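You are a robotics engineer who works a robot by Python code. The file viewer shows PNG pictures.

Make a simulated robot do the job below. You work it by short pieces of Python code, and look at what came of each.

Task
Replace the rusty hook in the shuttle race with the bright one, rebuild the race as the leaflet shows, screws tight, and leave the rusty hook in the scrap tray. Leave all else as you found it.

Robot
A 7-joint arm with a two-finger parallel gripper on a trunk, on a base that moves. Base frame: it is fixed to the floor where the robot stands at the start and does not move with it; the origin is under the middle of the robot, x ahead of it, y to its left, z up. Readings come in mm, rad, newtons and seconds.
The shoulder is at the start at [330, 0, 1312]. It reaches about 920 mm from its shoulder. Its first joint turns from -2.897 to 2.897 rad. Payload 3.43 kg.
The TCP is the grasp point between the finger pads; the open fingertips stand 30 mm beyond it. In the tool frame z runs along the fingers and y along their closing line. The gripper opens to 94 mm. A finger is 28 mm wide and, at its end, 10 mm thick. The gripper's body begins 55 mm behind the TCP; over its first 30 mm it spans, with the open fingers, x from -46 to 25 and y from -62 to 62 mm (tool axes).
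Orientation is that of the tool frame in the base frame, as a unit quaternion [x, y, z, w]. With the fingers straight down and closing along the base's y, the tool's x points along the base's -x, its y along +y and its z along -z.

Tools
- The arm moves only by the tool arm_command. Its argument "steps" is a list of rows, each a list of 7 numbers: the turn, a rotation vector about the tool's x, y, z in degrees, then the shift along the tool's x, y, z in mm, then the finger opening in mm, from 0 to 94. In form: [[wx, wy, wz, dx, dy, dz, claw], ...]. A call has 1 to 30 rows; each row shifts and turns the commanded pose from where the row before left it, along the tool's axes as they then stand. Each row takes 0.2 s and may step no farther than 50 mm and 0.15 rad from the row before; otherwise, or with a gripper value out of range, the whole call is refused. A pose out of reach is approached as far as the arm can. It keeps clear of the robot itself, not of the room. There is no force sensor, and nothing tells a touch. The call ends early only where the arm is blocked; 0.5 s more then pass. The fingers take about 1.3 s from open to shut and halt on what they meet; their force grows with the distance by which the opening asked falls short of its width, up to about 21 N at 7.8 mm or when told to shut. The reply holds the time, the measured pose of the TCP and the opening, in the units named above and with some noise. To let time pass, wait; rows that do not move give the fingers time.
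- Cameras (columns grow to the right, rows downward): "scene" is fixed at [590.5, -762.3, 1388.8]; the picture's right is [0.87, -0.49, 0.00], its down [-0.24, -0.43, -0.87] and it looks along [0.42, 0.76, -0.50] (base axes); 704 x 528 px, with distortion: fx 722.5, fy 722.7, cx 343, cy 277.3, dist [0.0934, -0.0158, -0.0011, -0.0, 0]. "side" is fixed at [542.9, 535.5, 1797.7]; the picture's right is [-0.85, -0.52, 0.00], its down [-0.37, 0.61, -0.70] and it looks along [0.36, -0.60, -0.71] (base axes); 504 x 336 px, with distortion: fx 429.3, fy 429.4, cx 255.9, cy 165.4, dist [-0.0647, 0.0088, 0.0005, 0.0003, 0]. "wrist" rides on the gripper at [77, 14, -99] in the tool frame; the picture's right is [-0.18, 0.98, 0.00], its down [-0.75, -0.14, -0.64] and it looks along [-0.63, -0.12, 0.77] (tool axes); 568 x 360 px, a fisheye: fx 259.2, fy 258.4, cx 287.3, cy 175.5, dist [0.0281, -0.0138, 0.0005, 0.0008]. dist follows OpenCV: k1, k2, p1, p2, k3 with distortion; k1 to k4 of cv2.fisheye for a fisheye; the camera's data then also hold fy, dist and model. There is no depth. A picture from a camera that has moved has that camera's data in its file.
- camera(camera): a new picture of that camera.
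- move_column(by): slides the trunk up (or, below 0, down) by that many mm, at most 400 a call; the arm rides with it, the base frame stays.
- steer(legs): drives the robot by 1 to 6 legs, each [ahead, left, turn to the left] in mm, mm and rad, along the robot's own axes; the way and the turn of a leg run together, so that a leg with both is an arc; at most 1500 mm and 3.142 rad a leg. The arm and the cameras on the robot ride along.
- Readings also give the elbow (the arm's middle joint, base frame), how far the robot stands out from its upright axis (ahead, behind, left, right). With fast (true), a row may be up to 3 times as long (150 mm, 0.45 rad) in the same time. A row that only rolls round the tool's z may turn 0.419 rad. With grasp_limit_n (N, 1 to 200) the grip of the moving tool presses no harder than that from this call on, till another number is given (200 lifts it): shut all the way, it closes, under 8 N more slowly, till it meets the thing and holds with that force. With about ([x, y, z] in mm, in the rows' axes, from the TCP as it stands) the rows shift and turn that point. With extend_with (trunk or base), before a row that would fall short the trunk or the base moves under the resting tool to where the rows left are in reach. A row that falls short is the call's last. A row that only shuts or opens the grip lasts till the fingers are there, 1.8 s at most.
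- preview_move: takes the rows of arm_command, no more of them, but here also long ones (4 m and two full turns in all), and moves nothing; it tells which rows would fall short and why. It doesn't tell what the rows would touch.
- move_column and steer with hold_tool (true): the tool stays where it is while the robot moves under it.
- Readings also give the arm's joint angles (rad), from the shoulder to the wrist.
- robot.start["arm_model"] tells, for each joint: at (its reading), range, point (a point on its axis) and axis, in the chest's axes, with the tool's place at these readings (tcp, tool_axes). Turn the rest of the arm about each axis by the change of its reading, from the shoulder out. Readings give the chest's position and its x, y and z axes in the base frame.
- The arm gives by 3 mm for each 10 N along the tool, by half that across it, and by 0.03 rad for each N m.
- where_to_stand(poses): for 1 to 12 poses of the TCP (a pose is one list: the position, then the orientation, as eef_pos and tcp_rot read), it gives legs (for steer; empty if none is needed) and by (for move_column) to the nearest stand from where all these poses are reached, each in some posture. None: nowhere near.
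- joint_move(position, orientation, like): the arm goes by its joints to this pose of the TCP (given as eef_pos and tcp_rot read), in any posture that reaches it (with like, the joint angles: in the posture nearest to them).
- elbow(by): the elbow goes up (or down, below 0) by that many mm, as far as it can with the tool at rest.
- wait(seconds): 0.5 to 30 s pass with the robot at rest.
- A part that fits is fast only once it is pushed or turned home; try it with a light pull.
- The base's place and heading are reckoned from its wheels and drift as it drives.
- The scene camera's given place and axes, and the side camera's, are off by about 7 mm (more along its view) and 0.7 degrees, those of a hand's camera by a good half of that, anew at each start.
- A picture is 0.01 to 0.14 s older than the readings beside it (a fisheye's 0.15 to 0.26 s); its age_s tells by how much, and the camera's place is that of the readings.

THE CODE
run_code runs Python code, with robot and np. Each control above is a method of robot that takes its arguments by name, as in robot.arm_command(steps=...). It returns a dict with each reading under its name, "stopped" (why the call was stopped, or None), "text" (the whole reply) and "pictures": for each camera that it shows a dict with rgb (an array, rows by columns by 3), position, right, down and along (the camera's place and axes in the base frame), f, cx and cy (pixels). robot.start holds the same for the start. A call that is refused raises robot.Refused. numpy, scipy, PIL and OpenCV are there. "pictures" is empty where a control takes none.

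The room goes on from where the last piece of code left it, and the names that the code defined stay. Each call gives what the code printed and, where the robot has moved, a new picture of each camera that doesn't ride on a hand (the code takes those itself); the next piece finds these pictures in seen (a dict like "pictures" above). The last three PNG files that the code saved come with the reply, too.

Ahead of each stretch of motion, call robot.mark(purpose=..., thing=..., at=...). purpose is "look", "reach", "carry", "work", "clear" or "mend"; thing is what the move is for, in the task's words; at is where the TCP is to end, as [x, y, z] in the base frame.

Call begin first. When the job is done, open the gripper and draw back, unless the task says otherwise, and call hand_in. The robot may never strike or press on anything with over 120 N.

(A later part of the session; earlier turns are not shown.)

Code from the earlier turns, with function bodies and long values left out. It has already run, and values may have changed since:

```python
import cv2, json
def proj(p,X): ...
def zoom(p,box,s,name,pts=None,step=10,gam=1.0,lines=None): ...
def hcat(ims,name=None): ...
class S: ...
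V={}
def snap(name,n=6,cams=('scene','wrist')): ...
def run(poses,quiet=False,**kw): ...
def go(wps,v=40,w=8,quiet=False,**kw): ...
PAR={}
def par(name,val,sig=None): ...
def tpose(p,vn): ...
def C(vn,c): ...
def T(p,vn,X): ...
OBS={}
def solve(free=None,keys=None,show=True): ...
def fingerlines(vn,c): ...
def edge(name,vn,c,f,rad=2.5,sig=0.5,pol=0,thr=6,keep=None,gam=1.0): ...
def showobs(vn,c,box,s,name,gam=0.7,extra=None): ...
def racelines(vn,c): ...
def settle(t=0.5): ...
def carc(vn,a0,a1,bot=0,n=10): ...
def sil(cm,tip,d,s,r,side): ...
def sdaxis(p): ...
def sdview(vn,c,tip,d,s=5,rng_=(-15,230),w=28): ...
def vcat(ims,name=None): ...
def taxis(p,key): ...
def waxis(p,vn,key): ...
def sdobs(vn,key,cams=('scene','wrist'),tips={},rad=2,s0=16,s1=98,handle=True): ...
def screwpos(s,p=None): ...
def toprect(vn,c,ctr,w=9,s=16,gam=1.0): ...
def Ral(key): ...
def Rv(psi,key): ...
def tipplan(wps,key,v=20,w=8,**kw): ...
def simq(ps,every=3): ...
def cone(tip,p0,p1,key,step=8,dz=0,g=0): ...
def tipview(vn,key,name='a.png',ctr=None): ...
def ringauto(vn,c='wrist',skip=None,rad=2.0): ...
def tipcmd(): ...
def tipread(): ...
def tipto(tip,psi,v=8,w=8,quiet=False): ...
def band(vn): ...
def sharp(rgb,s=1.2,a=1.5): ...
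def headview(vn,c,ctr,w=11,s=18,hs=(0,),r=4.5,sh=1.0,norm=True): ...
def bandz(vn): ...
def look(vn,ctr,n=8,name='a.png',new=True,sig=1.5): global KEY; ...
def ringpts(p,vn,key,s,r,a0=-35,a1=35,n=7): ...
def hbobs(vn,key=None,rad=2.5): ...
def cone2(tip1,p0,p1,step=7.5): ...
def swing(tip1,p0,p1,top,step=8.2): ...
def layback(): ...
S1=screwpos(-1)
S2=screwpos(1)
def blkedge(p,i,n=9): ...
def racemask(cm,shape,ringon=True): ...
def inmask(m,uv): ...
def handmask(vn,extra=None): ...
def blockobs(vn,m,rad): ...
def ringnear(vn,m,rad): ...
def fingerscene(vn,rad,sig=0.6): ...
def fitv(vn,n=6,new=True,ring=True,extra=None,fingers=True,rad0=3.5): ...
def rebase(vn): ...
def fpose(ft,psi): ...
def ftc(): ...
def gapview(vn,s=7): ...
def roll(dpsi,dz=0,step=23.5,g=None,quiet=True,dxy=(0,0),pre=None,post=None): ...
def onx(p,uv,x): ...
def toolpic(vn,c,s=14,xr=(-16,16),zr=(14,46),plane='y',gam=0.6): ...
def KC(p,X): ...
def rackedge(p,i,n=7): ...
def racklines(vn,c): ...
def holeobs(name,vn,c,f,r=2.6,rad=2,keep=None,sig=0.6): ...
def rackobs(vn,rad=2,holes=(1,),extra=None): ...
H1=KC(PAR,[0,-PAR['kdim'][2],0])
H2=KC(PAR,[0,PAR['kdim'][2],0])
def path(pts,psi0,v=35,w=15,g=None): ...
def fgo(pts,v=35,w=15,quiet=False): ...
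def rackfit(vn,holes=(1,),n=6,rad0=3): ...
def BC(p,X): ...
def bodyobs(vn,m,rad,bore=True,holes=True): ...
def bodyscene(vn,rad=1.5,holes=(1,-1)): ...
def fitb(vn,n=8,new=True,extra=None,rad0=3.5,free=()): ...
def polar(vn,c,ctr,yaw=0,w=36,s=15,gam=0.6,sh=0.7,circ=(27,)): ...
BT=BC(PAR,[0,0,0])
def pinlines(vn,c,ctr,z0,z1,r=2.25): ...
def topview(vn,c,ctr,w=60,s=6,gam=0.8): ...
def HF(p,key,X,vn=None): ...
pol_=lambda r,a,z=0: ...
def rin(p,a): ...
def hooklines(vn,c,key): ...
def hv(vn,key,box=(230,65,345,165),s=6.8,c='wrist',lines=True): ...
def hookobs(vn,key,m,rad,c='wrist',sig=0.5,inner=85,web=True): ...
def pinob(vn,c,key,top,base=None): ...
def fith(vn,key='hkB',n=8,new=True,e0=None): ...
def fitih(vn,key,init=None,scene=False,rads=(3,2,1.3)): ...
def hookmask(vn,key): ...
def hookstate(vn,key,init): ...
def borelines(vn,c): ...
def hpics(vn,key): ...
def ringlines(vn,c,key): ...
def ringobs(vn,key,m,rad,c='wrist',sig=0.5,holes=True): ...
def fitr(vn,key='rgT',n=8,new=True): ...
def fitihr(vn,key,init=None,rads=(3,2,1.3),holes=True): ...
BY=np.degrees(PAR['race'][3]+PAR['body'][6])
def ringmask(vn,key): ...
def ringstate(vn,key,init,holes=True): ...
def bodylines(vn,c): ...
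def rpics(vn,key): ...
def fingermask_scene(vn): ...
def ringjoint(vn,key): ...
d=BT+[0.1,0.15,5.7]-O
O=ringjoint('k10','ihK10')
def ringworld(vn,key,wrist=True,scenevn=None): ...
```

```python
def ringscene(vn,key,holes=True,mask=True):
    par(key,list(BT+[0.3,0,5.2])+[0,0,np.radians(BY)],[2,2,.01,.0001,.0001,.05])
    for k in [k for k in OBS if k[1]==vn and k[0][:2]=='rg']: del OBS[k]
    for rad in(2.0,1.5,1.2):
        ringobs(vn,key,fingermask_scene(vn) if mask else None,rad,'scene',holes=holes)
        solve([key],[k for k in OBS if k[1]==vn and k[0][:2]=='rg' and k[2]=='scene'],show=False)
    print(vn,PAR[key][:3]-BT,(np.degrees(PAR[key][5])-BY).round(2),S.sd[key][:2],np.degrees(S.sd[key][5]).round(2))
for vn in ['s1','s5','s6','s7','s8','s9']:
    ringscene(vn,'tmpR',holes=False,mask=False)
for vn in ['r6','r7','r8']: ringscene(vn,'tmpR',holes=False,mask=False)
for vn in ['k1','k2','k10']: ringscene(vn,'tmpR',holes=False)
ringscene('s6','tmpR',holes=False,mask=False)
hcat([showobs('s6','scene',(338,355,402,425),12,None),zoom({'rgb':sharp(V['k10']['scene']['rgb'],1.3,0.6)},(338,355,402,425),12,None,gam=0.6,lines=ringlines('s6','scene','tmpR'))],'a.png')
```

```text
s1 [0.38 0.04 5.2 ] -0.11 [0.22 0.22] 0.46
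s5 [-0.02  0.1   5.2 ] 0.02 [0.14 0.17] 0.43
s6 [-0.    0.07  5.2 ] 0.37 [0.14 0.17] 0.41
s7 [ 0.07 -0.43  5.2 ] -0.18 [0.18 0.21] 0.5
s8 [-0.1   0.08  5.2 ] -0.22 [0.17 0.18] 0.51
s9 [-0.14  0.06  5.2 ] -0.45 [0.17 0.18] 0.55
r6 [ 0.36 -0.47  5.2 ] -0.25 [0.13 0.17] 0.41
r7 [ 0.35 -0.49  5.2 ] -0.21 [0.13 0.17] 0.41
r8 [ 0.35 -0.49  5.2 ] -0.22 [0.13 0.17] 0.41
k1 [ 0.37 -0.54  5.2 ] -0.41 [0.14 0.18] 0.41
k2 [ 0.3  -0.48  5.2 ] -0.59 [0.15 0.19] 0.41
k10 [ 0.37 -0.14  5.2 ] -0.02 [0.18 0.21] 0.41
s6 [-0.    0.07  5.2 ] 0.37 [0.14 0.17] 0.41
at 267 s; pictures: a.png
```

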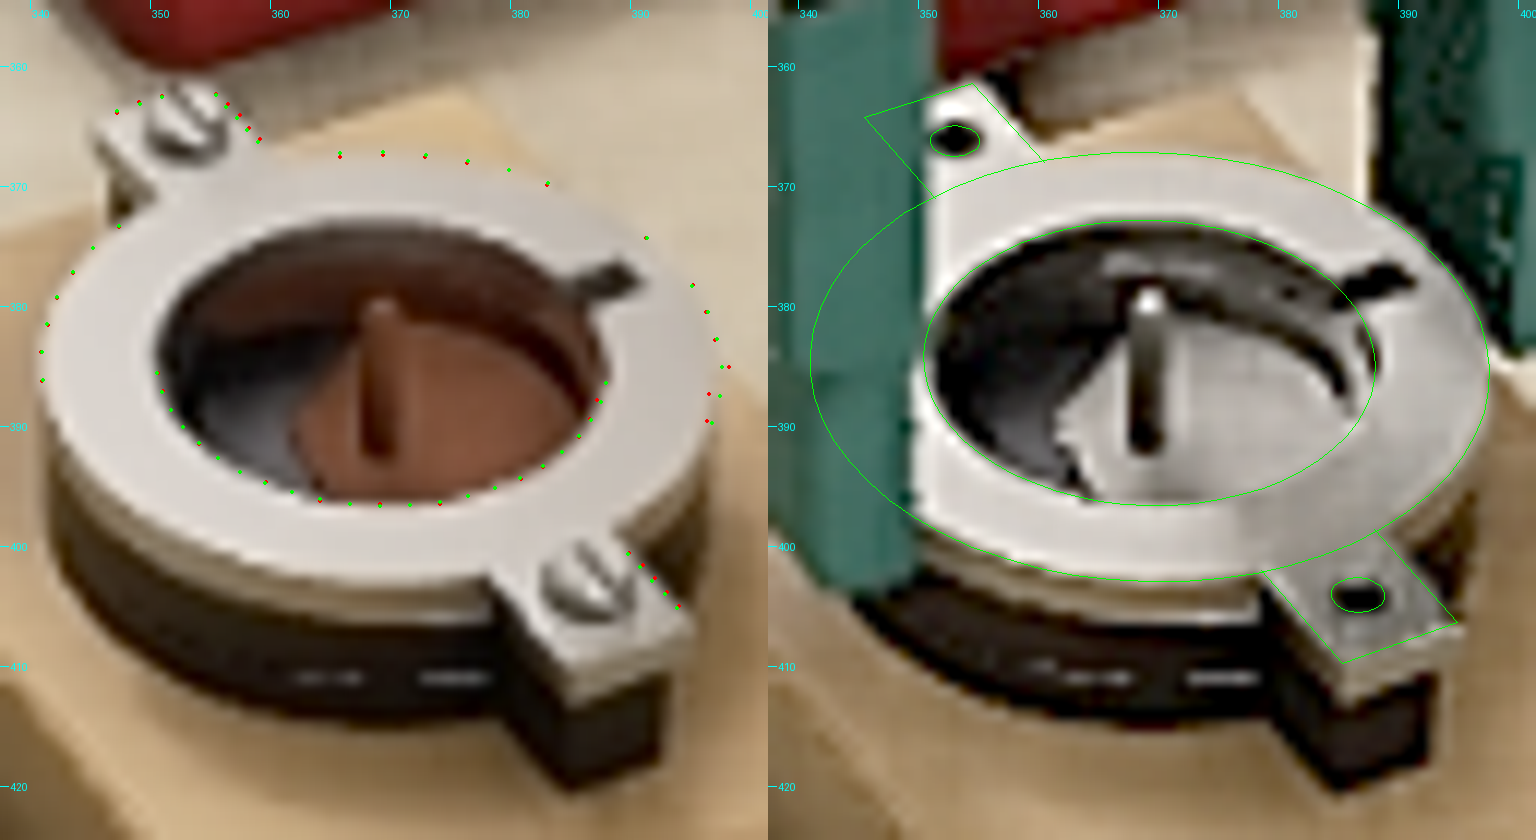

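```python
go([(S.Pc+[-0.3,0.2,-0.2],None,0,1.0)]); settle()
ringstate('k11','ihK11','ihK10'); O=ringjoint('k11','ihK11'); rpics('k11','ihK11')
```

```text
t 267.9 stopped None P [ 962.5 -169.2  854.5] dP [ 0.11 -1.27  0.93] dR [0.   0.16 0.65] g 67.2 q [-0.83  1.11  1.98  1.48 -1.11 -1.16  0.74] elb [792.2, 71.1, 1202.0] chest [545.0, -144.4, 1381.9]
t 268.4 stopped None P [ 962.4 -169.1  854.5] dP [ 0.01 -1.17  0.93] dR [0.   0.16 0.65] g 67.2 q [-0.83  1.11  1.98  1.49 -1.11 -1.16  0.74] elb [791.9, 73.3, 1203.6] chest [544.9, -144.4, 1381.9]
ihK11 [-0.22  0.18 25.96] [0.04 0.69 0.35] +- [0.22 0.08 0.43] [0.42 0.34 0.1 ]
k11 fingertip [ 962.54 -168.73  825.05] +- [0.21 0.3  0.25] | true-cmd [ 0.16 -0.79  1.48] [ 0.17 -0.17  0.35]
ring centre rel body top [0.39 0.28 6.03] yaw 0.008572977694795592 tilt [-0.15 -0.86]
 hole 1 [0.38 0.27 6.64]
 hole -1 [0.4  0.28 5.42]
JOINT ih [-0.53  0.09 26.61] [0.17 0.21 0.28] ring centre rel [ 0.25 -0.05  5.21] yaw 0.08171973459755777 tilt [ 0.02 -0.33]
 hole 1 [ 0.19 -0.05  5.44]
 hole -1 [ 0.3  -0.05  4.97]
at 268 s; pictures: scene, side, a.png, b.png
```

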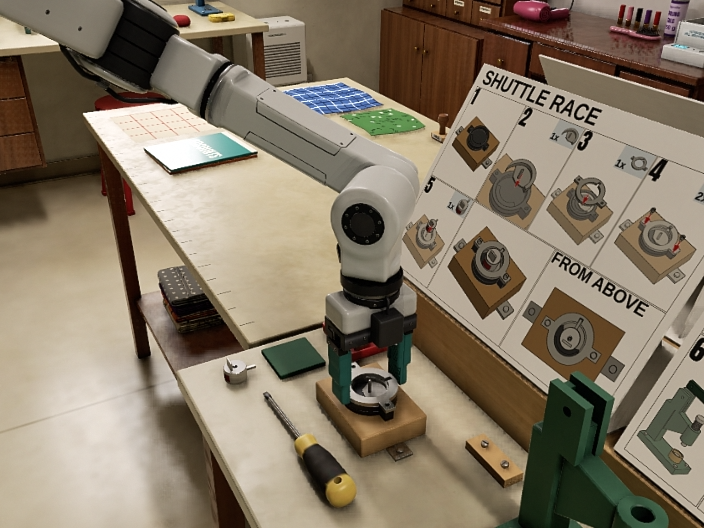

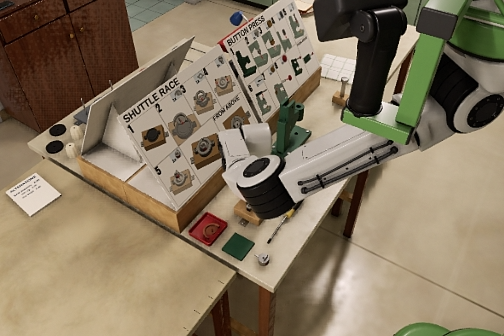

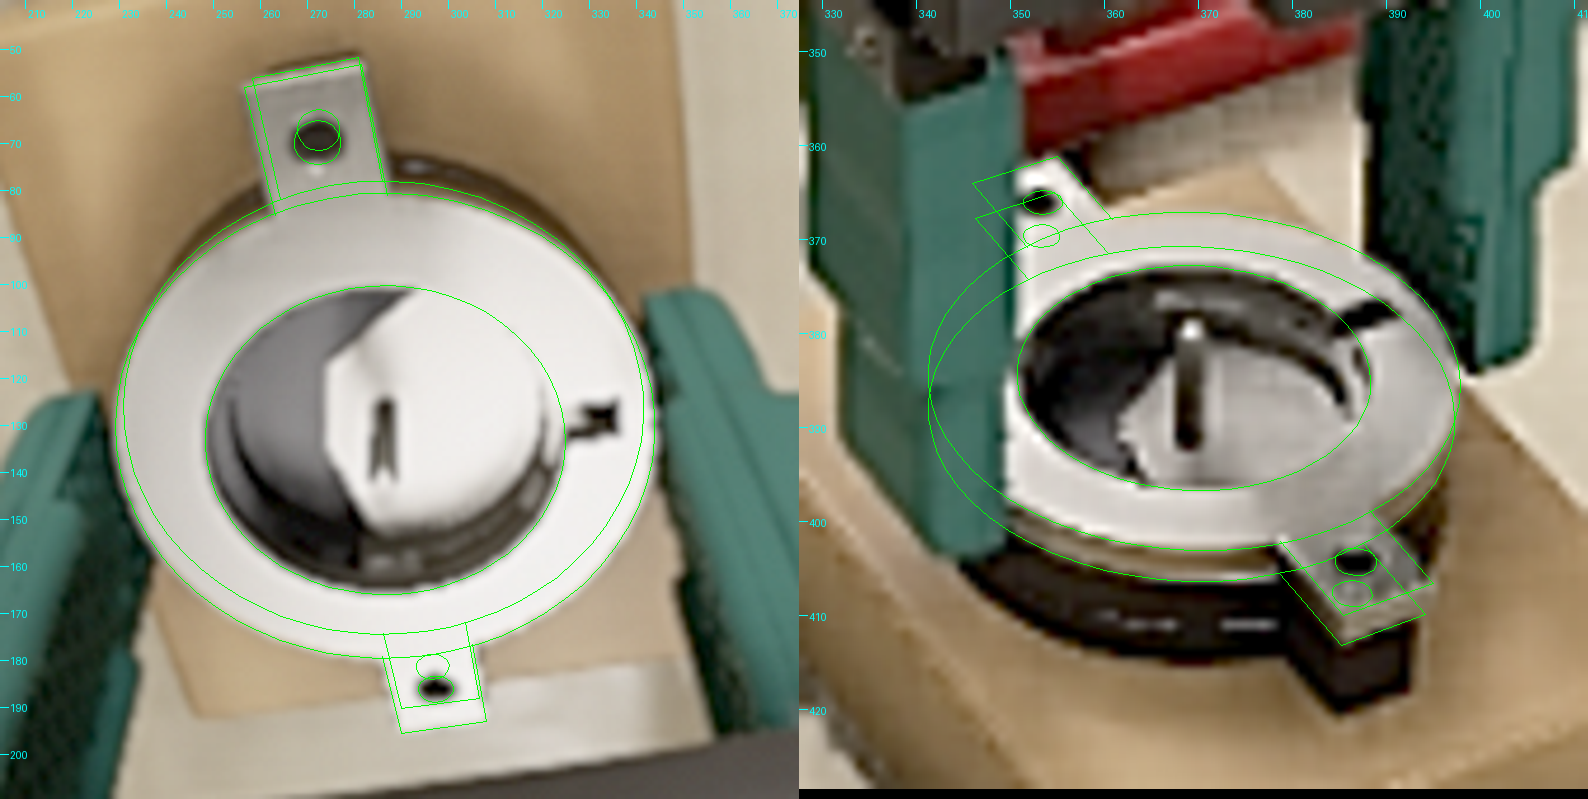

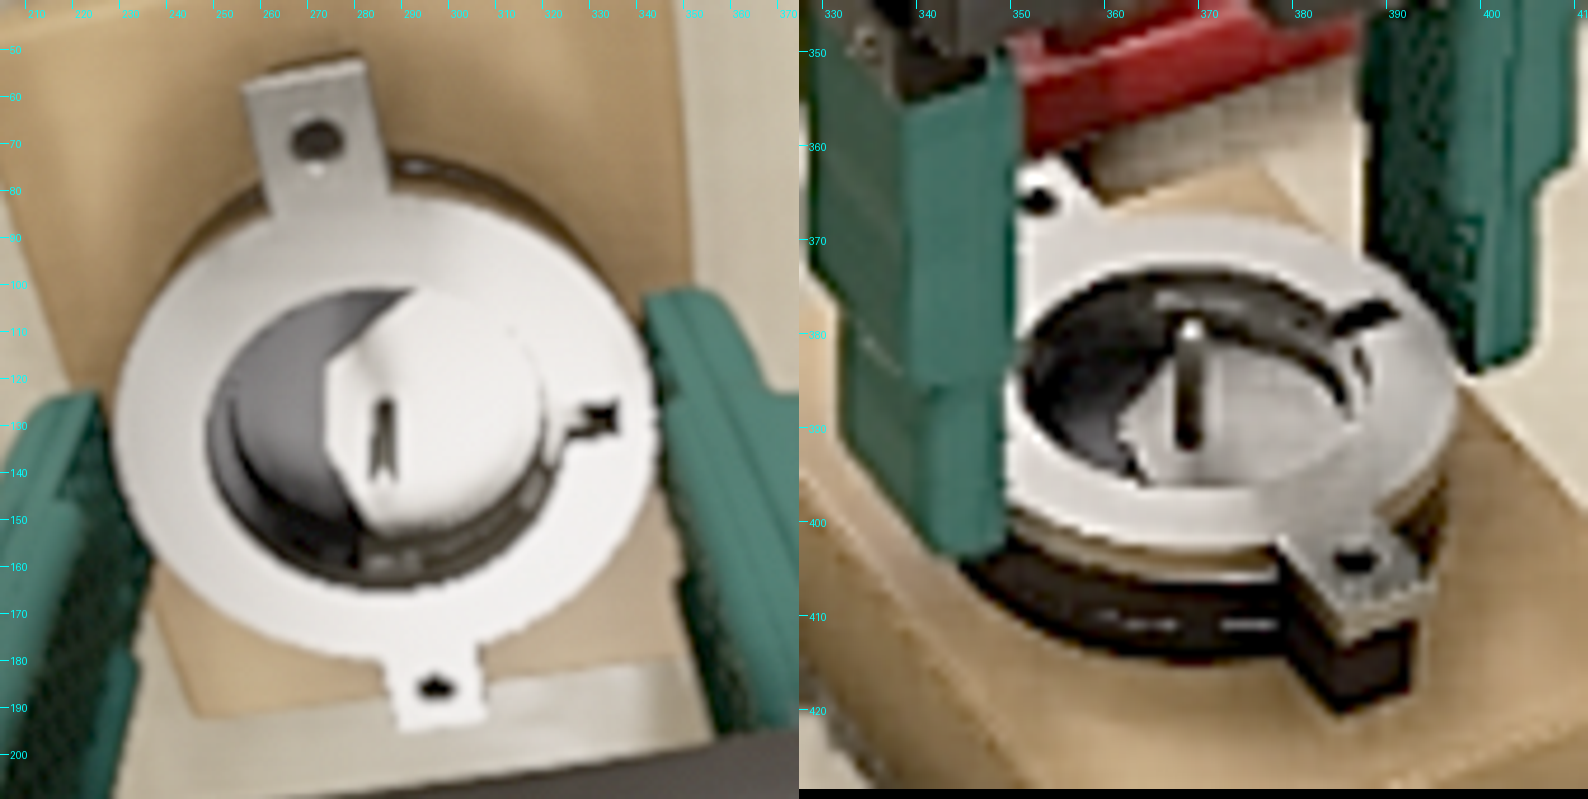

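```python
def psi_of(R): return np.degrees(np.arctan2(-R[1,0],-R[0,0]))
for k in V:
    if k[0] in 'fgr':
        P,R=tpose(PAR,k); ft=P+R@[0,0,30.]; print(k,'psi %.1f g %.1f'%(psi_of(R),V[k]['g']),'ft',ft,'true-cmd',P-V[k]['Pc'],'q',V[k]['q'].round(2))
print(H1,H2,S1,S2,PAR['rack'])
ims=[]
for vn,c in(('k5','wrist'),('k6','wrist'),('k11','scene'),('r8','wrist')):
    ims.append(vcat([headview(vn,c,H,w=12,s=16,hs=(0,4.2),r=4.25) for H in(H2,H1)]))
hcat(ims,'a.png')
```

```text
f1 psi 144.6 g 18.1 ft [ 960.01 -208.28  836.63] true-cmd [-1.13  1.3  -1.19] q [-0.57  1.36  2.24  1.49 -1.37 -0.9   2.69]
f2 psi 133.0 g 16.4 ft [ 960.11 -210.12  829.41] true-cmd [-1.09  0.18  0.19] q [-0.57  1.35  2.25  1.48 -1.37 -0.87  2.9 ]
f3 psi 132.9 g 8.1 ft [ 961.93 -210.58  828.  ] true-cmd [-1.47  0.92 -2.23] q [-0.56  1.35  2.25  1.47 -1.37 -0.88  2.91]
f4 psi -106.9 g 8.0 ft [ 961.01 -209.72  829.3 ] true-cmd [-2.29  1.67 -0.93] q [-0.66  1.23  2.09  1.48 -1.23 -1.05  0.86]
f5 psi 106.1 g 8.0 ft [ 960.91 -209.93  830.38] true-cmd [-2.59  1.46 -3.35] q [-0.9   0.71  1.57  1.54 -0.71 -1.55 -2.51]
f6 psi 132.6 g 16.1 ft [ 961.22 -209.73  829.49] true-cmd [-2.22  1.62 -1.64] q [-0.56  1.36  2.26  1.47 -1.38 -0.87  2.89]
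f7 psi 128.1 g 7.8 ft [ 961.18 -209.31  830.  ] true-cmd [-2.13  1.85 -5.13] q [-0.91  0.64  1.5   1.55 -0.63 -1.6  -2.84]
f8 psi 132.8 g 15.7 ft [ 962.56 -211.12  828.5 ] true-cmd [-0.87  0.32 -3.63] q [-0.55  1.36  2.26  1.46 -1.38 -0.87  2.9 ]
f9 psi 127.9 g 7.9 ft [ 961.63 -210.58  830.38] true-cmd [-1.67  0.77 -5.75] q [-0.91  0.63  1.48  1.55 -0.63 -1.61 -2.82]
f10 psi 58.4 g 15.9 ft [ 962.46 -210.74  829.72] true-cmd [-0.93  0.65 -3.41] q [-0.86  0.84  1.7   1.52 -0.85 -1.44 -1.78]
f11 psi 128.5 g 8.1 ft [ 960.47 -209.68  832.37] true-cmd [-1.97  1.   -5.26] q [-0.91  0.64  1.49  1.55 -0.64 -1.61 -2.84]
f12 psi 57.9 g 16.0 ft [ 962.12 -210.72  831.2 ] true-cmd [-0.47  0.02 -3.93] q [-0.85  0.87  1.72  1.52 -0.87 -1.43 -1.79]
f13 psi 128.0 g 8.0 ft [ 960.8  -209.65  834.89] true-cmd [-1.86  0.9  -3.75] q [-0.91  0.64  1.5   1.57 -0.64 -1.61 -2.84]
f14 psi 128.2 g 8.0 ft [ 961.77 -211.02  852.  ] true-cmd [-0.77 -0.28 -4.63] q [-0.91  0.65  1.48  1.61 -0.65 -1.66 -2.85]
f15 psi 52.6 g 8.0 ft [ 990.41 -260.72  842.45] true-cmd [0.43 1.   0.44] q [-0.65  0.88  1.6   1.4  -0.88 -1.44 -1.73]
r1 psi -1.1 g 8.0 ft [1042.29 -322.13  802.86] true-cmd [-0.07  0.82  0.56] q [-0.3   0.95  1.57  0.96 -1.04 -1.23 -0.74]
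r2 psi -1.1 g 8.0 ft [1042.7  -321.36  798.23] true-cmd [-0.38  1.89  0.33] q [-0.3   0.94  1.57  0.94 -1.04 -1.22 -0.73]
r3 psi -1.2 g 8.0 ft [1042.55 -322.31  797.12] true-cmd [-0.8   2.26 -0.58] q [-0.29  0.94  1.57  0.94 -1.04 -1.22 -0.73]
r4 psi -1.1 g 8.0 ft [1043.52 -323.73  794.96] true-cmd [-0.23  1.14 -0.24] q [-0.28  0.94  1.56  0.92 -1.04 -1.21 -0.72]
r5 psi -1.0 g 17.0 ft [1044.61 -322.31  791.65] true-cmd [ 1.06  2.09 -0.35] q [-0.28  0.94  1.56  0.91 -1.04 -1.2  -0.71]
g1 psi 142.3 g 17.0 ft [ 960.92 -128.92  835.55] true-cmd [-2.68  0.09  0.23] q [-0.78  1.35  2.23  1.5  -1.34 -0.92  2.92]
g2 psi 142.2 g 17.0 ft [ 964.54 -127.48  829.35] true-cmd [-1.85  0.57  0.55] q [-0.78  1.33  2.23  1.47 -1.34 -0.91  2.94]
g3 psi 62.3 g 16.0 ft [ 964.89 -127.28  829.64] true-cmd [-1.01  1.06  0.24] q [-1.08  0.79  1.65  1.53 -0.78 -1.49 -1.62]
g4 psi 62.2 g 15.6 ft [ 963.57 -128.27  835.22] true-cmd [-1.62  0.41  3.78] q [-1.07  0.83  1.69  1.55 -0.83 -1.47 -1.65]
g5 psi 142.6 g 15.6 ft [ 963.33 -128.12  830.7 ] true-cmd [-0.74  0.57  0.05] q [-0.77  1.35  2.24  1.48 -1.36 -0.89  2.93]
g6 psi 137.4 g 8.1 ft [ 963.46 -127.7   833.7 ] true-cmd [-0.47  0.8  -0.95] q [-1.12  0.59  1.45  1.58 -0.58 -1.65 -2.76]
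g7 psi 54.6 g 8.1 ft [ 995.35 -223.85  845.36] true-cmd [ 0.5   1.01 -2.64] q [-0.74  0.84  1.57  1.42 -0.85 -1.48 -1.67]
r6 psi -0.8 g 8.1 ft [1043.87 -286.55  803.42] true-cmd [-0.03  0.7   0.14] q [-0.41  0.93  1.57  1.02 -1.   -1.25 -0.7 ]
r7 psi -0.7 g 8.1 ft [1043.79 -287.22  798.96] true-cmd [-0.11  0.39  0.28] q [-0.4   0.92  1.56  1.01 -1.   -1.24 -0.69]
r8 psi -0.7 g 8.1 ft [1044.05 -287.22  794.02] true-cmd [0.15 0.41 0.94] q [-0.39  0.92  1.56  0.99 -1.   -1.23 -0.68]
[1043.06 -322.73  790.78] [1043.82 -287.11  790.78] [ 961.18 -209.91  827.82] [ 963.64 -128.03  827.82] [1043.44 -304.92  790.78   -0.02]
at 268 s; pictures: a.png
```

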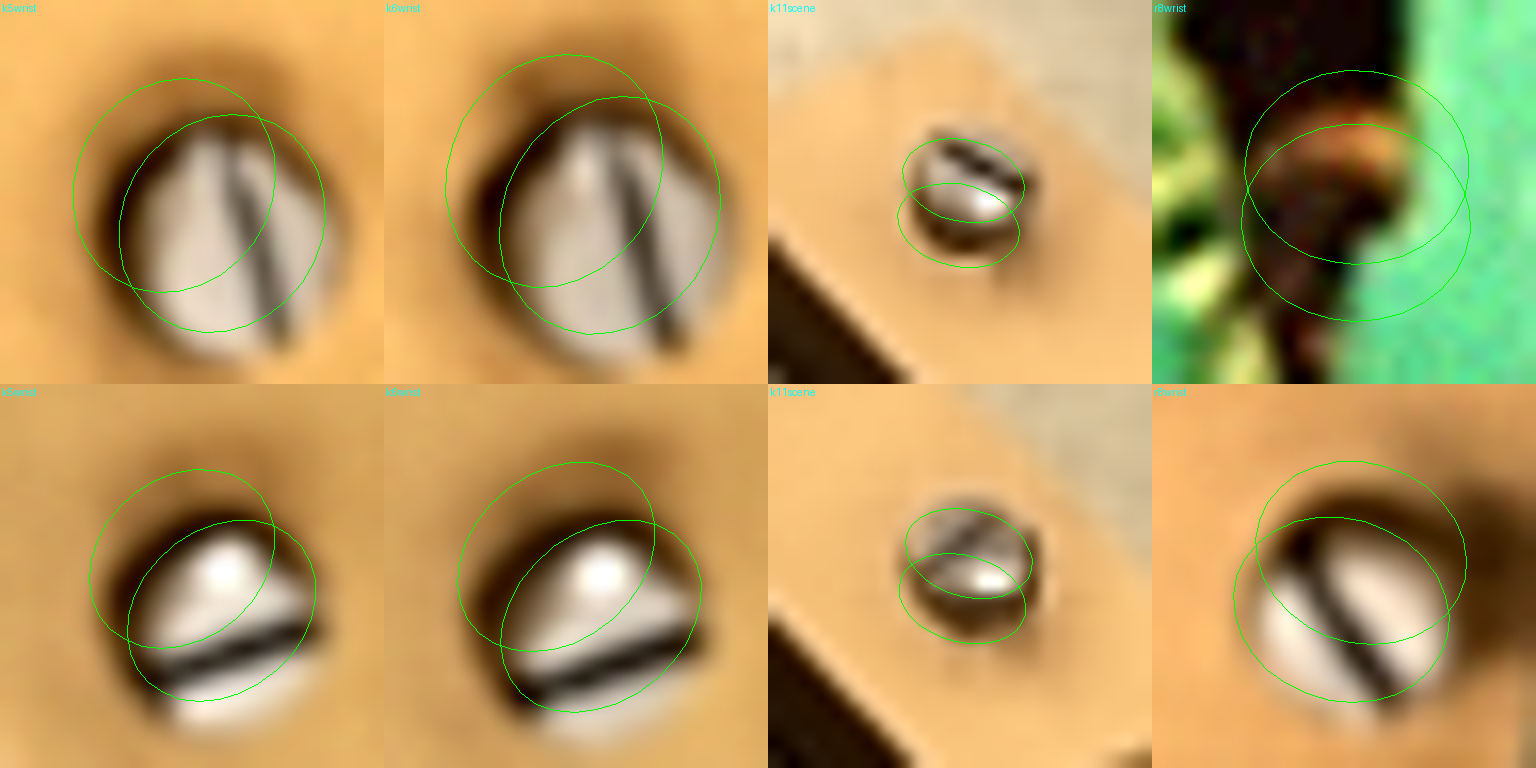

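```python
robot.mark(purpose="clear",thing="race ring",at=[962.4,-169,876])
run([(S.Pc+[0,0,0.8],S.Rc,0),(S.Pc+[0,0,1.0],S.Rc,78)],quiet=True)
p0=ftc()
fgo([(p0+[0,0,20],S.psi,78,12)],quiet=True)
robot.mark(purpose="reach",thing="first screw",at=[1043.1,-322.7,822.5])
fgo([([990,-240,848],-35,34),([1034,-309,828],-1.5,18),([1043.1,-323.3,812],-1.5,18,20),([1043.1,-323.3,802],-1.5,18,10)],v=30,w=12); settle()
S.lastoff=np.array([0.,0.8,0.3]); ft=rackfit('m1',holes=(),n=8); print(ft-H1)
ringscene('m1','tmpR',mask=False)
hcat([zoom({'rgb':sharp(V['m1']['wrist']['rgb'],1.3,0.6)},(205,60,345,180),6,None,gam=0.7,lines=racklines('m1','wrist')),zoom(V['m1']['scene'],(455,415,535,495),9,None,lines=racklines('m1','scene')+fingerlines('m1','scene'))],'a.png')
```

```text
t 273.5 stopped None P [1045.2 -321.7  830.5] dP [ 2.1  1.6 -1.5] dR [0.   0.   0.58] g 18.9 q [-0.3   0.91  1.49  0.95 -0.97 -1.26 -0.71] elb [837.2, -92.8, 1156.4] chest [545.0, -144.4, 1382.1]
t 274.0 stopped None P [1045.3 -321.6  830.7] dP [ 2.2  1.7 -1.3] dR [0.   0.   0.58] g 18.9 q [-0.3   0.91  1.49  0.95 -0.97 -1.26 -0.71] elb [837.2, -92.8, 1156.4] chest [545.0, -144.4, 1382.1]
m1 true [1045.03 -320.32  830.29] true-cmd [ 1.93  2.98 -1.71] [0.01 0.02 0.69] true-read [-0.27  1.28 -0.41]
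[1.97 2.42 9.51]
m1 [0.22 0.08 5.2 ] 0.51 [0.12 0.14] 0.25
at 274 s; pictures: scene, side, a.png
```

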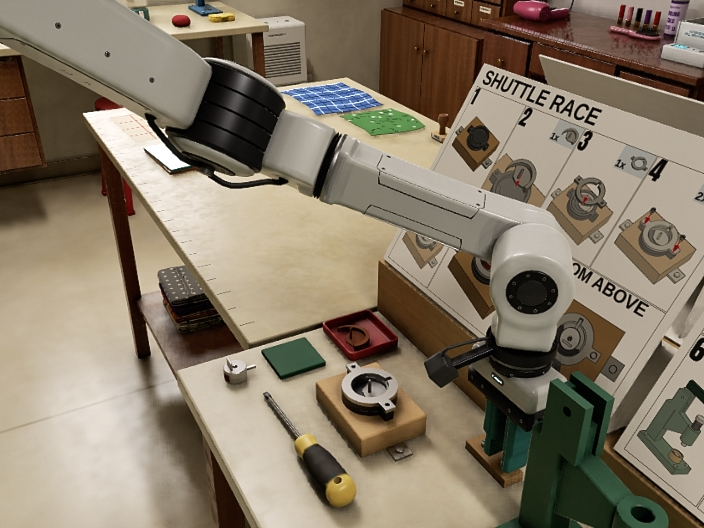

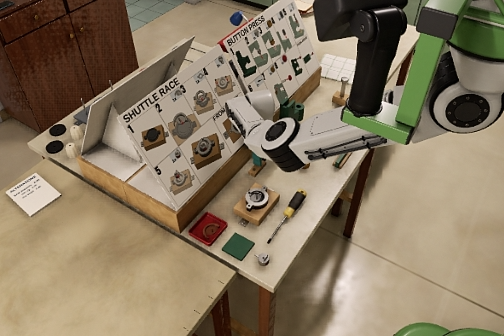

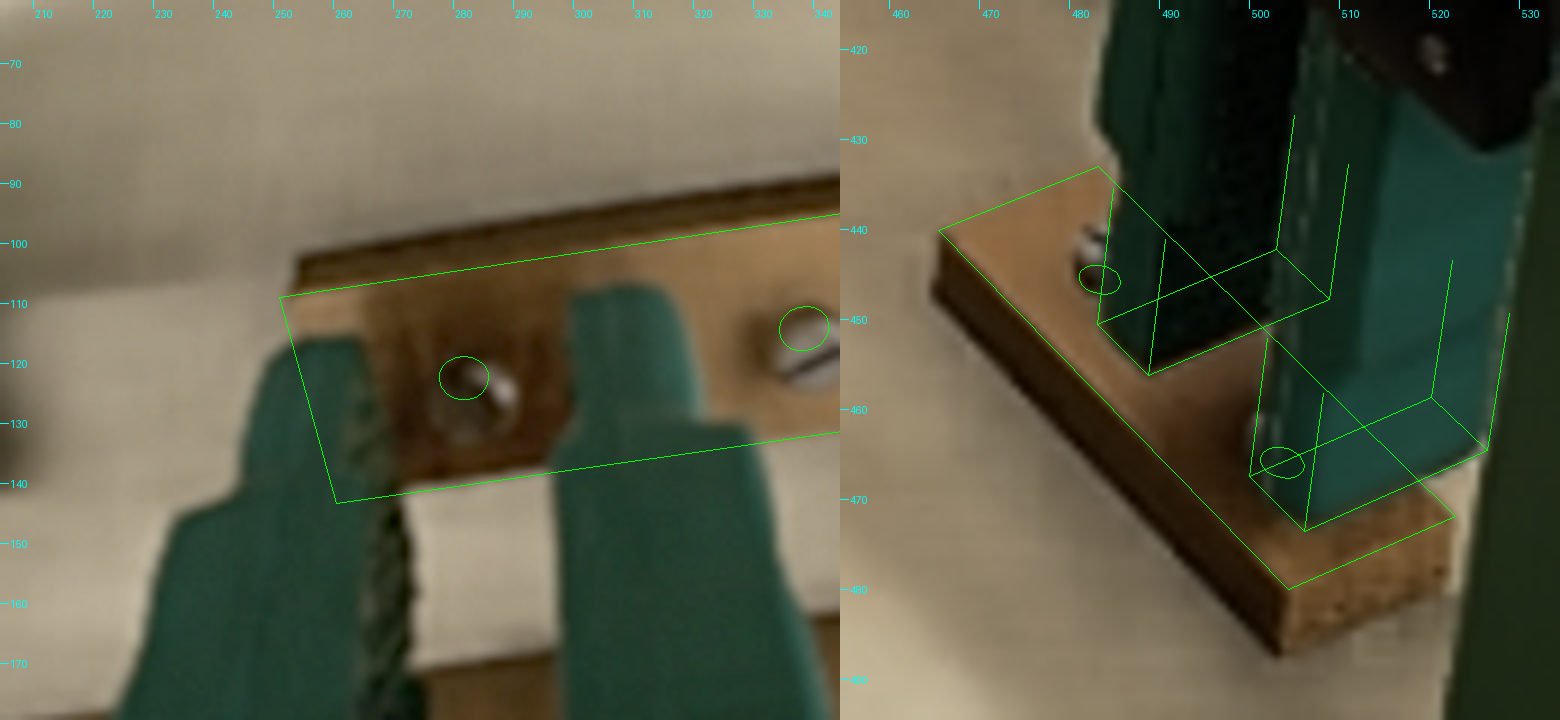

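```python
for vn in('k5','k6'):
    for rad in(2.5,1.5):
        rackobs(vn,rad,holes=()); solve(['e_'+vn],[k for k in OBS if k[1]==vn and k[0][0]=='k' and k[2]=='wrist'],show=False)
def headobs(name,vn,c,f,rad,r=4.2,m=None,keep=None,sig=0.5):
    cm=C(vn,c); a=np.arange(0,360,20.); ff=lambda p:f(p)+pol_(r,a)
    k=np.ones(len(a),bool) if m is None else ~inmask(m,proj(cm,ff(PAR)))
    edge(name,vn,c,ff,rad,sig,keep=k if keep is None else k&keep,thr=4,gam=0.7)
par('hd1',H1+[0,0,5],[1.5,1.5,2]); par('hd2',H2+[0,0,5],[1.5,1.5,2])
for rad in(2.2,1.5,1.2):
    for key in('hd1','hd2'):
        for vn,c in(('k5','wrist'),('k6','wrist'),('k11','scene'),('m1','wrist'),('r8','wrist')):
            if vn=='r8' and key=='hd2': continue
            headobs(key,vn,c,lambda p,key=key:p[key],rad if c=='wrist' else min(rad,1.3))
    solve(['hd1','hd2'],[k for k in OBS if k[0] in('hd1','hd2')],show=False)
print(PAR['hd1']-H1,PAR['hd2']-H2,S.sd)
ims=[]
for vn,c in(('k5','wrist'),('k6','wrist'),('k11','scene'),('m1','wrist')):
    ims.append(vcat([headview(vn,c,PAR[k]-[0,0,2],w=12,s=16,hs=(2,),r=4.2) for k in('hd2','hd1')]))
hcat(ims,'a.png')
```

```text
[ 0.49 -0.01  4.08] [1.04 0.15 3.86] {'hd1': array([0.13, 0.11, 0.19]), 'hd2': array([0.15, 0.09, 0.19])}
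at 274 s; pictures: a.png
```

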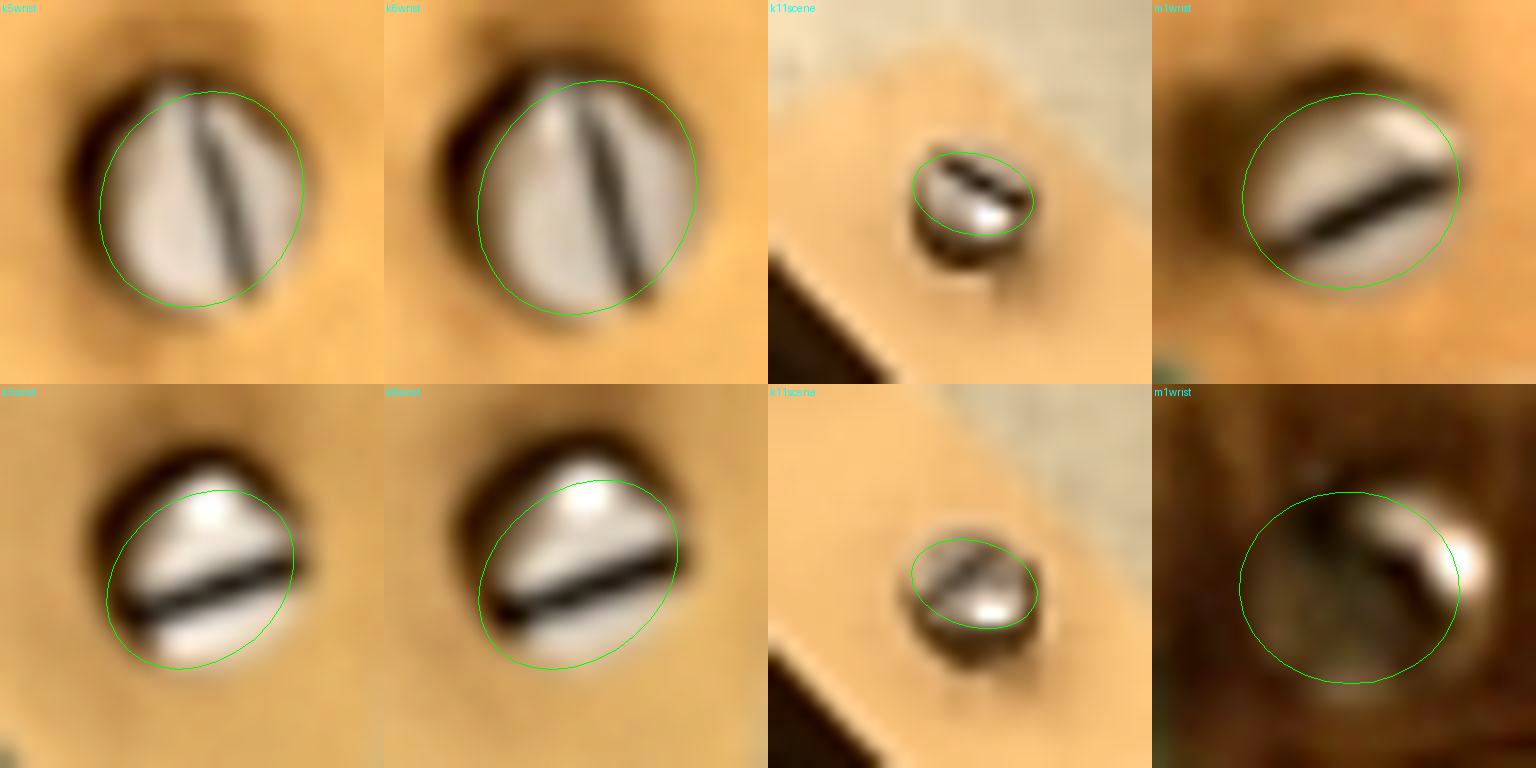

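```python
fgo([(ftc()+[-1.4,-2.1,-3.5],-1.5,17),(ftc()+[-1.4,-2.1,-8.0],-1.5,16)],v=4); settle()
ft=rackfit('m2',holes=(),n=8); print('rel hole',ft-H1,'rel head',ft-PAR['hd1'])
def rkpics(vn,key):
    hcat([zoom({'rgb':sharp(V[vn]['wrist']['rgb'],1.3,0.6)},(235,80,335,170),8,None,gam=0.55,lines=racklines(vn,'wrist')+[proj(C(vn,'wrist'),PAR[key]+pol_(4.2,np.arange(0,361,15.)))]),zoom(V[vn]['scene'],(455,415,535,495),9,None,gam=0.7,lines=racklines(vn,'scene')+fingerlines(vn,'scene'))],'a.png')
rkpics('m2','hd1')
```

```text
t 275.3 stopped None P [1044.9 -325.9  822.5] dP [ 3.2 -0.5 -1.5] dR [0.   0.11 0.58] g 17.0 q [-0.28  0.9   1.48  0.92 -0.97 -1.24 -0.7 ] elb [835.4, -102.3, 1152.6] chest [545.0, -144.4, 1382.1]
t 275.8 stopped None P [1044.9 -325.9  822.5] dP [ 3.2 -0.5 -1.5] dR [0.   0.11 0.58] g 17.0 q [-0.28  0.9   1.48  0.92 -0.97 -1.24 -0.7 ] elb [835.4, -102.3, 1152.6] chest [545.0, -144.4, 1382.1]
m2 true [1043.9  -323.64  822.34] true-cmd [ 2.2   1.76 -1.66] [0.04 0.11 0.64] true-read [-1.    2.26 -0.16]
rel hole [ 0.79 -0.89  1.56] rel head [ 0.3  -0.88 -2.52]
at 276 s; pictures: scene, side, a.png
```

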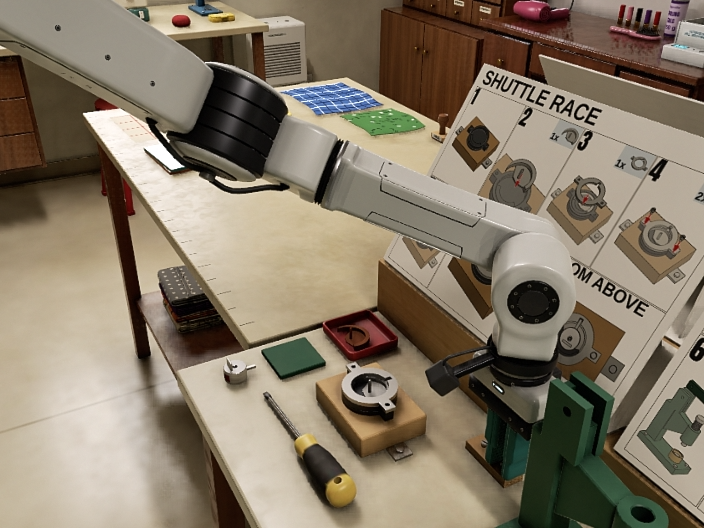

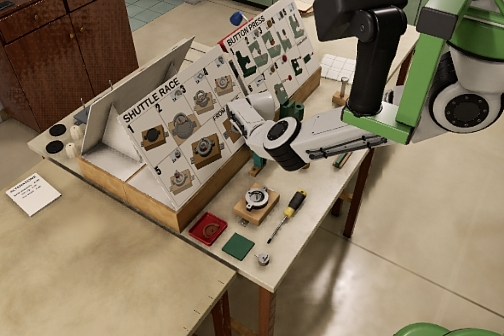

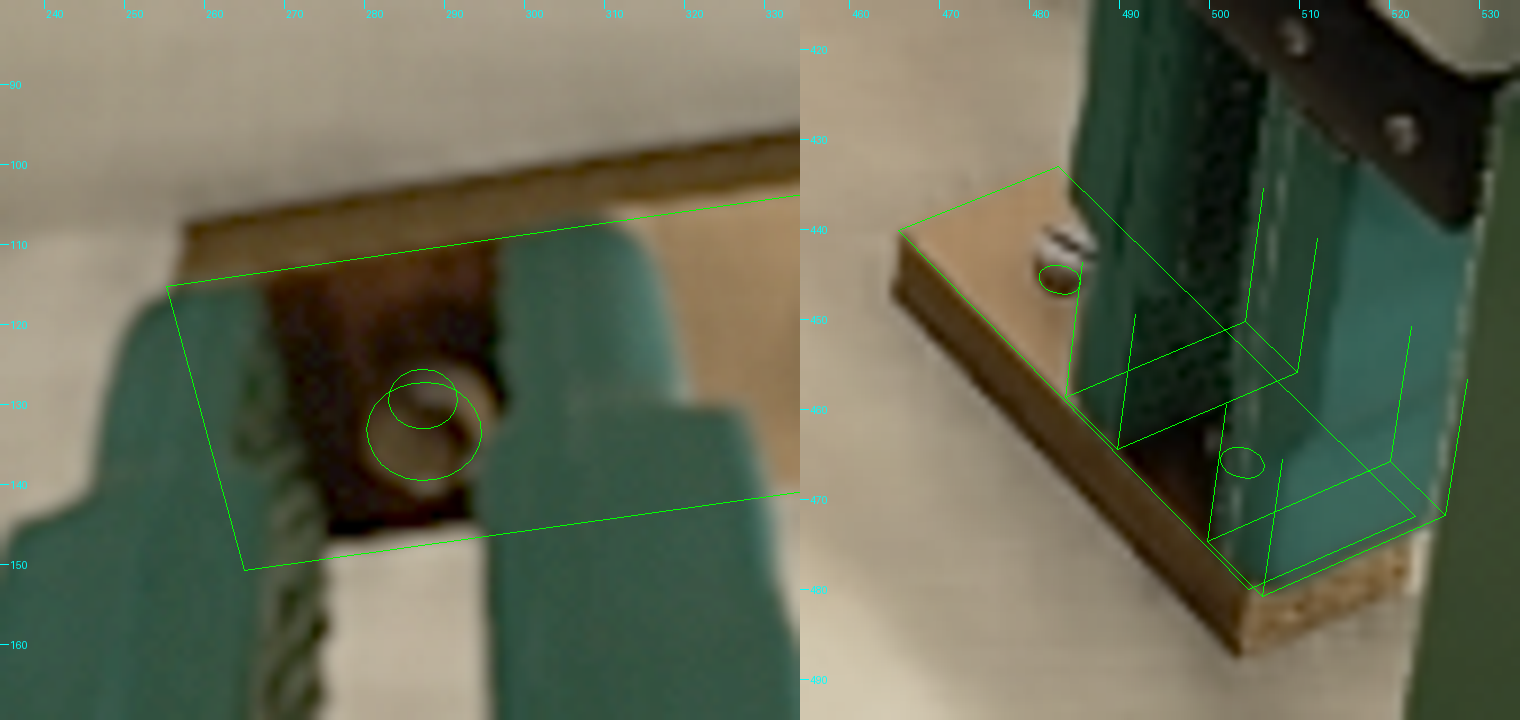

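```python
pc=S.Pc+[-0.1,0.9,-0.6]
run([(pc,S.Rc,13),(pc,S.Rc,0)]); settle()
ft=rackfit('m3',holes=(),n=8); print('rel hole',ft-H1,'rel head',ft-PAR['hd1']); rkpics('m3','hd1')
hcat([gapview(v,s=6) for v in('m3','r4','r8','f13')],'b.png')
```

```text
t 276.7 stopped None P [1044.1 -323.5  822. ] dP [ 2.5  1.  -1.4] dR [0.   0.11 0.58] g 7.8 q [-0.28  0.9   1.48  0.92 -0.97 -1.25 -0.7 ] elb [836.5, -99.3, 1149.9] chest [545.0, -144.4, 1382.2]
t 277.2 stopped None P [1044.2 -323.5  822. ] dP [ 2.6  1.  -1.4] dR [0.   0.11 0.58] g 7.8 q [-0.28  0.9   1.48  0.92 -0.97 -1.25 -0.69] elb [836.5, -99.3, 1149.9] chest [545.0, -144.4, 1382.1]
m3 true [1044.28 -322.1   821.62] true-cmd [ 2.68  2.4  -1.78] [0.05 0.12 0.65] true-read [ 0.08  1.4  -0.38]
rel hole [1.16 0.65 0.84] rel head [ 0.67  0.66 -3.24]
at 277 s; pictures: scene, side, a.png, b.png
```

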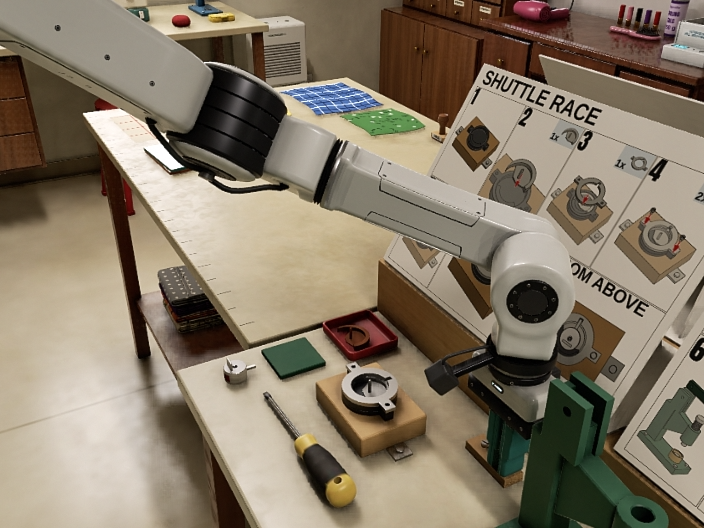

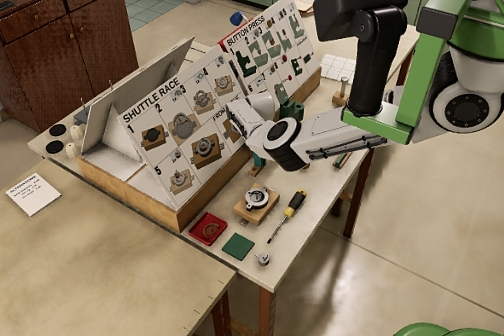

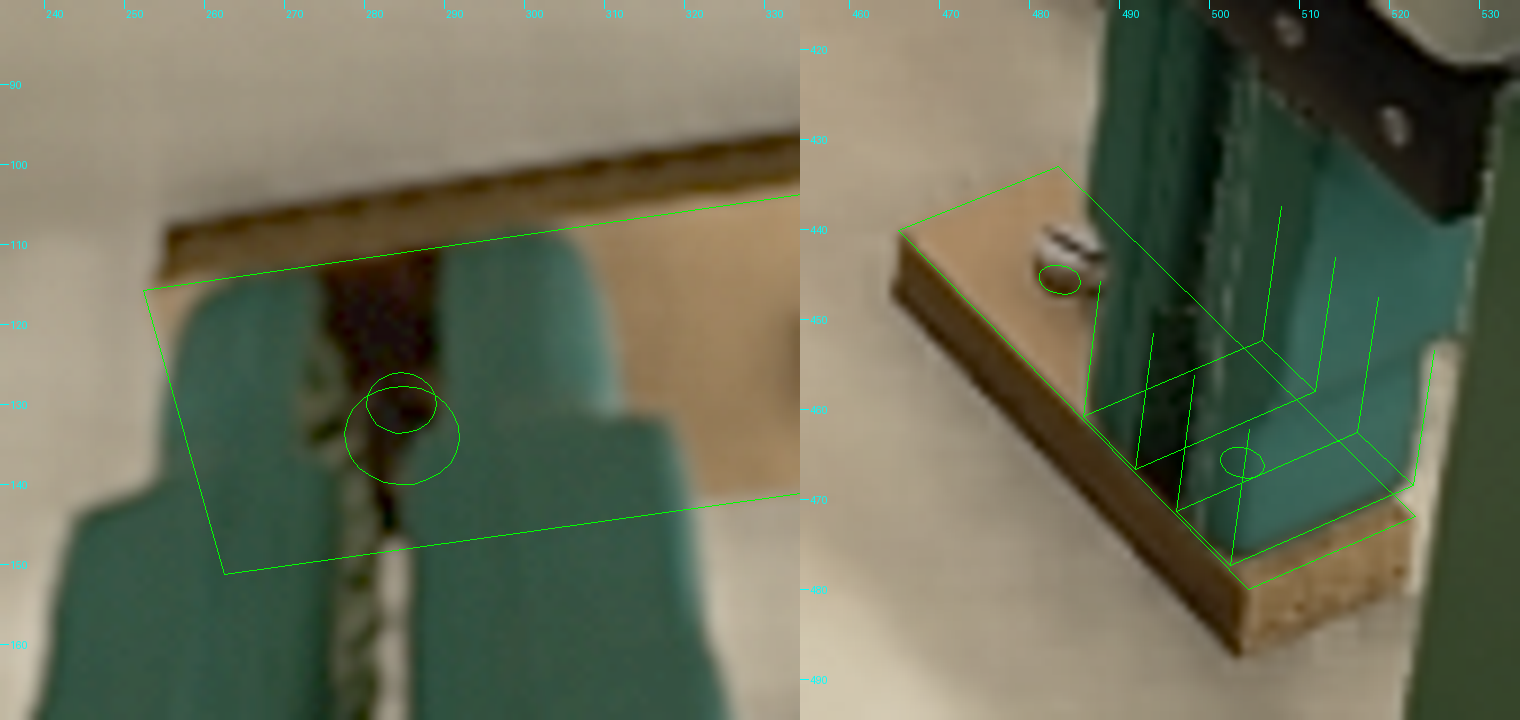

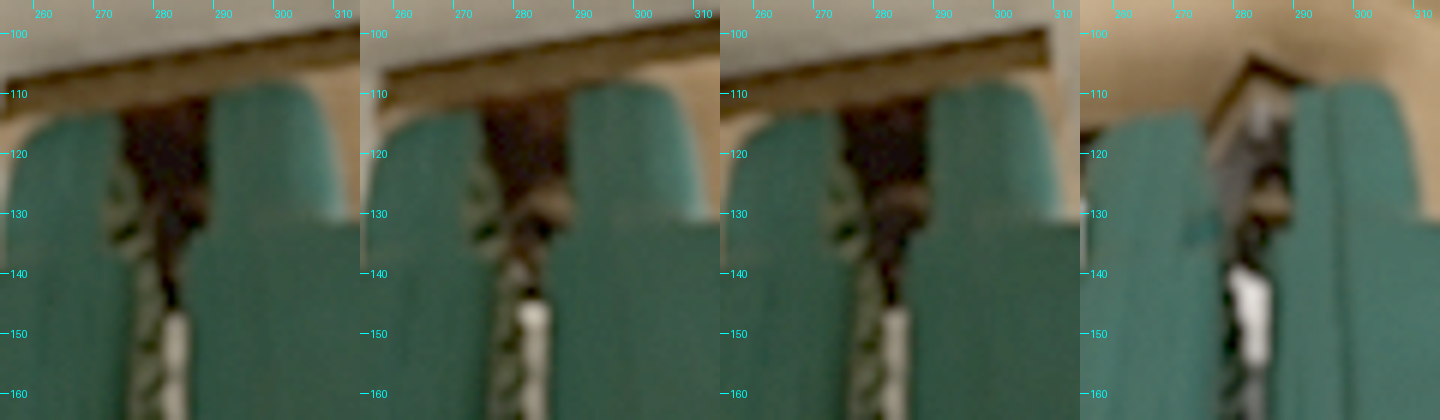

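```python
robot.mark(purpose="carry",thing="first screw",at=[961.3,-209.7,862])
p0=ftc()
fgo([(p0+[-0.5,-0.4,11],-1.5,0,4),(p0+[-3,3,28],-1.5,0,15),([990,-255,848],40,0,25),([961.3,-210.5,850],57,0,20),([961.3,-210.5,843],57,0,8)],w=12); settle()
snap('m4',8); SHK=[[x,y,z] for x in(-4,4) for y in(-3,3) for z in(30,40)]
ft=fitv('m4',new=False,extra=SHK); print(ft-S1)
hcat([zoom({'rgb':sharp(V['m4']['wrist']['rgb'],1.3,0.6)},(240,70,330,160),8.8,None,gam=0.6,lines=racelines('m4','wrist')),zoom({'rgb':sharp(V['m4']['scene']['rgb'],1.3,0.6)},(360,365,410,415),15.8,None,gam=0.7,lines=fingerlines('m4','scene'))],'a.png')
hcat([toolpic('m4','wrist',s=22,plane='y'),toolpic('m4','scene',s=22,plane='y')],'b.png')
```

```text
t 280.3 stopped None P [ 963.5 -211.7  871.2] dP [ 2.2 -1.2 -1.8] dR [0.05 0.16 0.49] g 7.8 q [-0.88  0.78  1.61  1.55 -0.78 -1.53 -1.71] elb [741.3, 31.9, 1114.3] chest [544.9, -144.3, 1382.0]
t 280.8 stopped None P [ 963.4 -211.8  871.2] dP [ 2.1 -1.3 -1.8] dR [-0.01  0.26  0.23] g 7.8 q [-0.88  0.78  1.61  1.55 -0.78 -1.53 -1.71] elb [741.3, 31.9, 1114.3] chest [545.0, -144.3, 1381.9]
m4 fingertip [ 962.58 -209.67  840.35] +- [0.29 0.47 0.61] | true-cmd [ 1.28  0.83 -2.65] [0.47 0.27 0.58] true-read [-0.69  2.14 -0.85]
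[ 1.4   0.24 12.53]
at 281 s; pictures: scene, side, a.png, b.png
```

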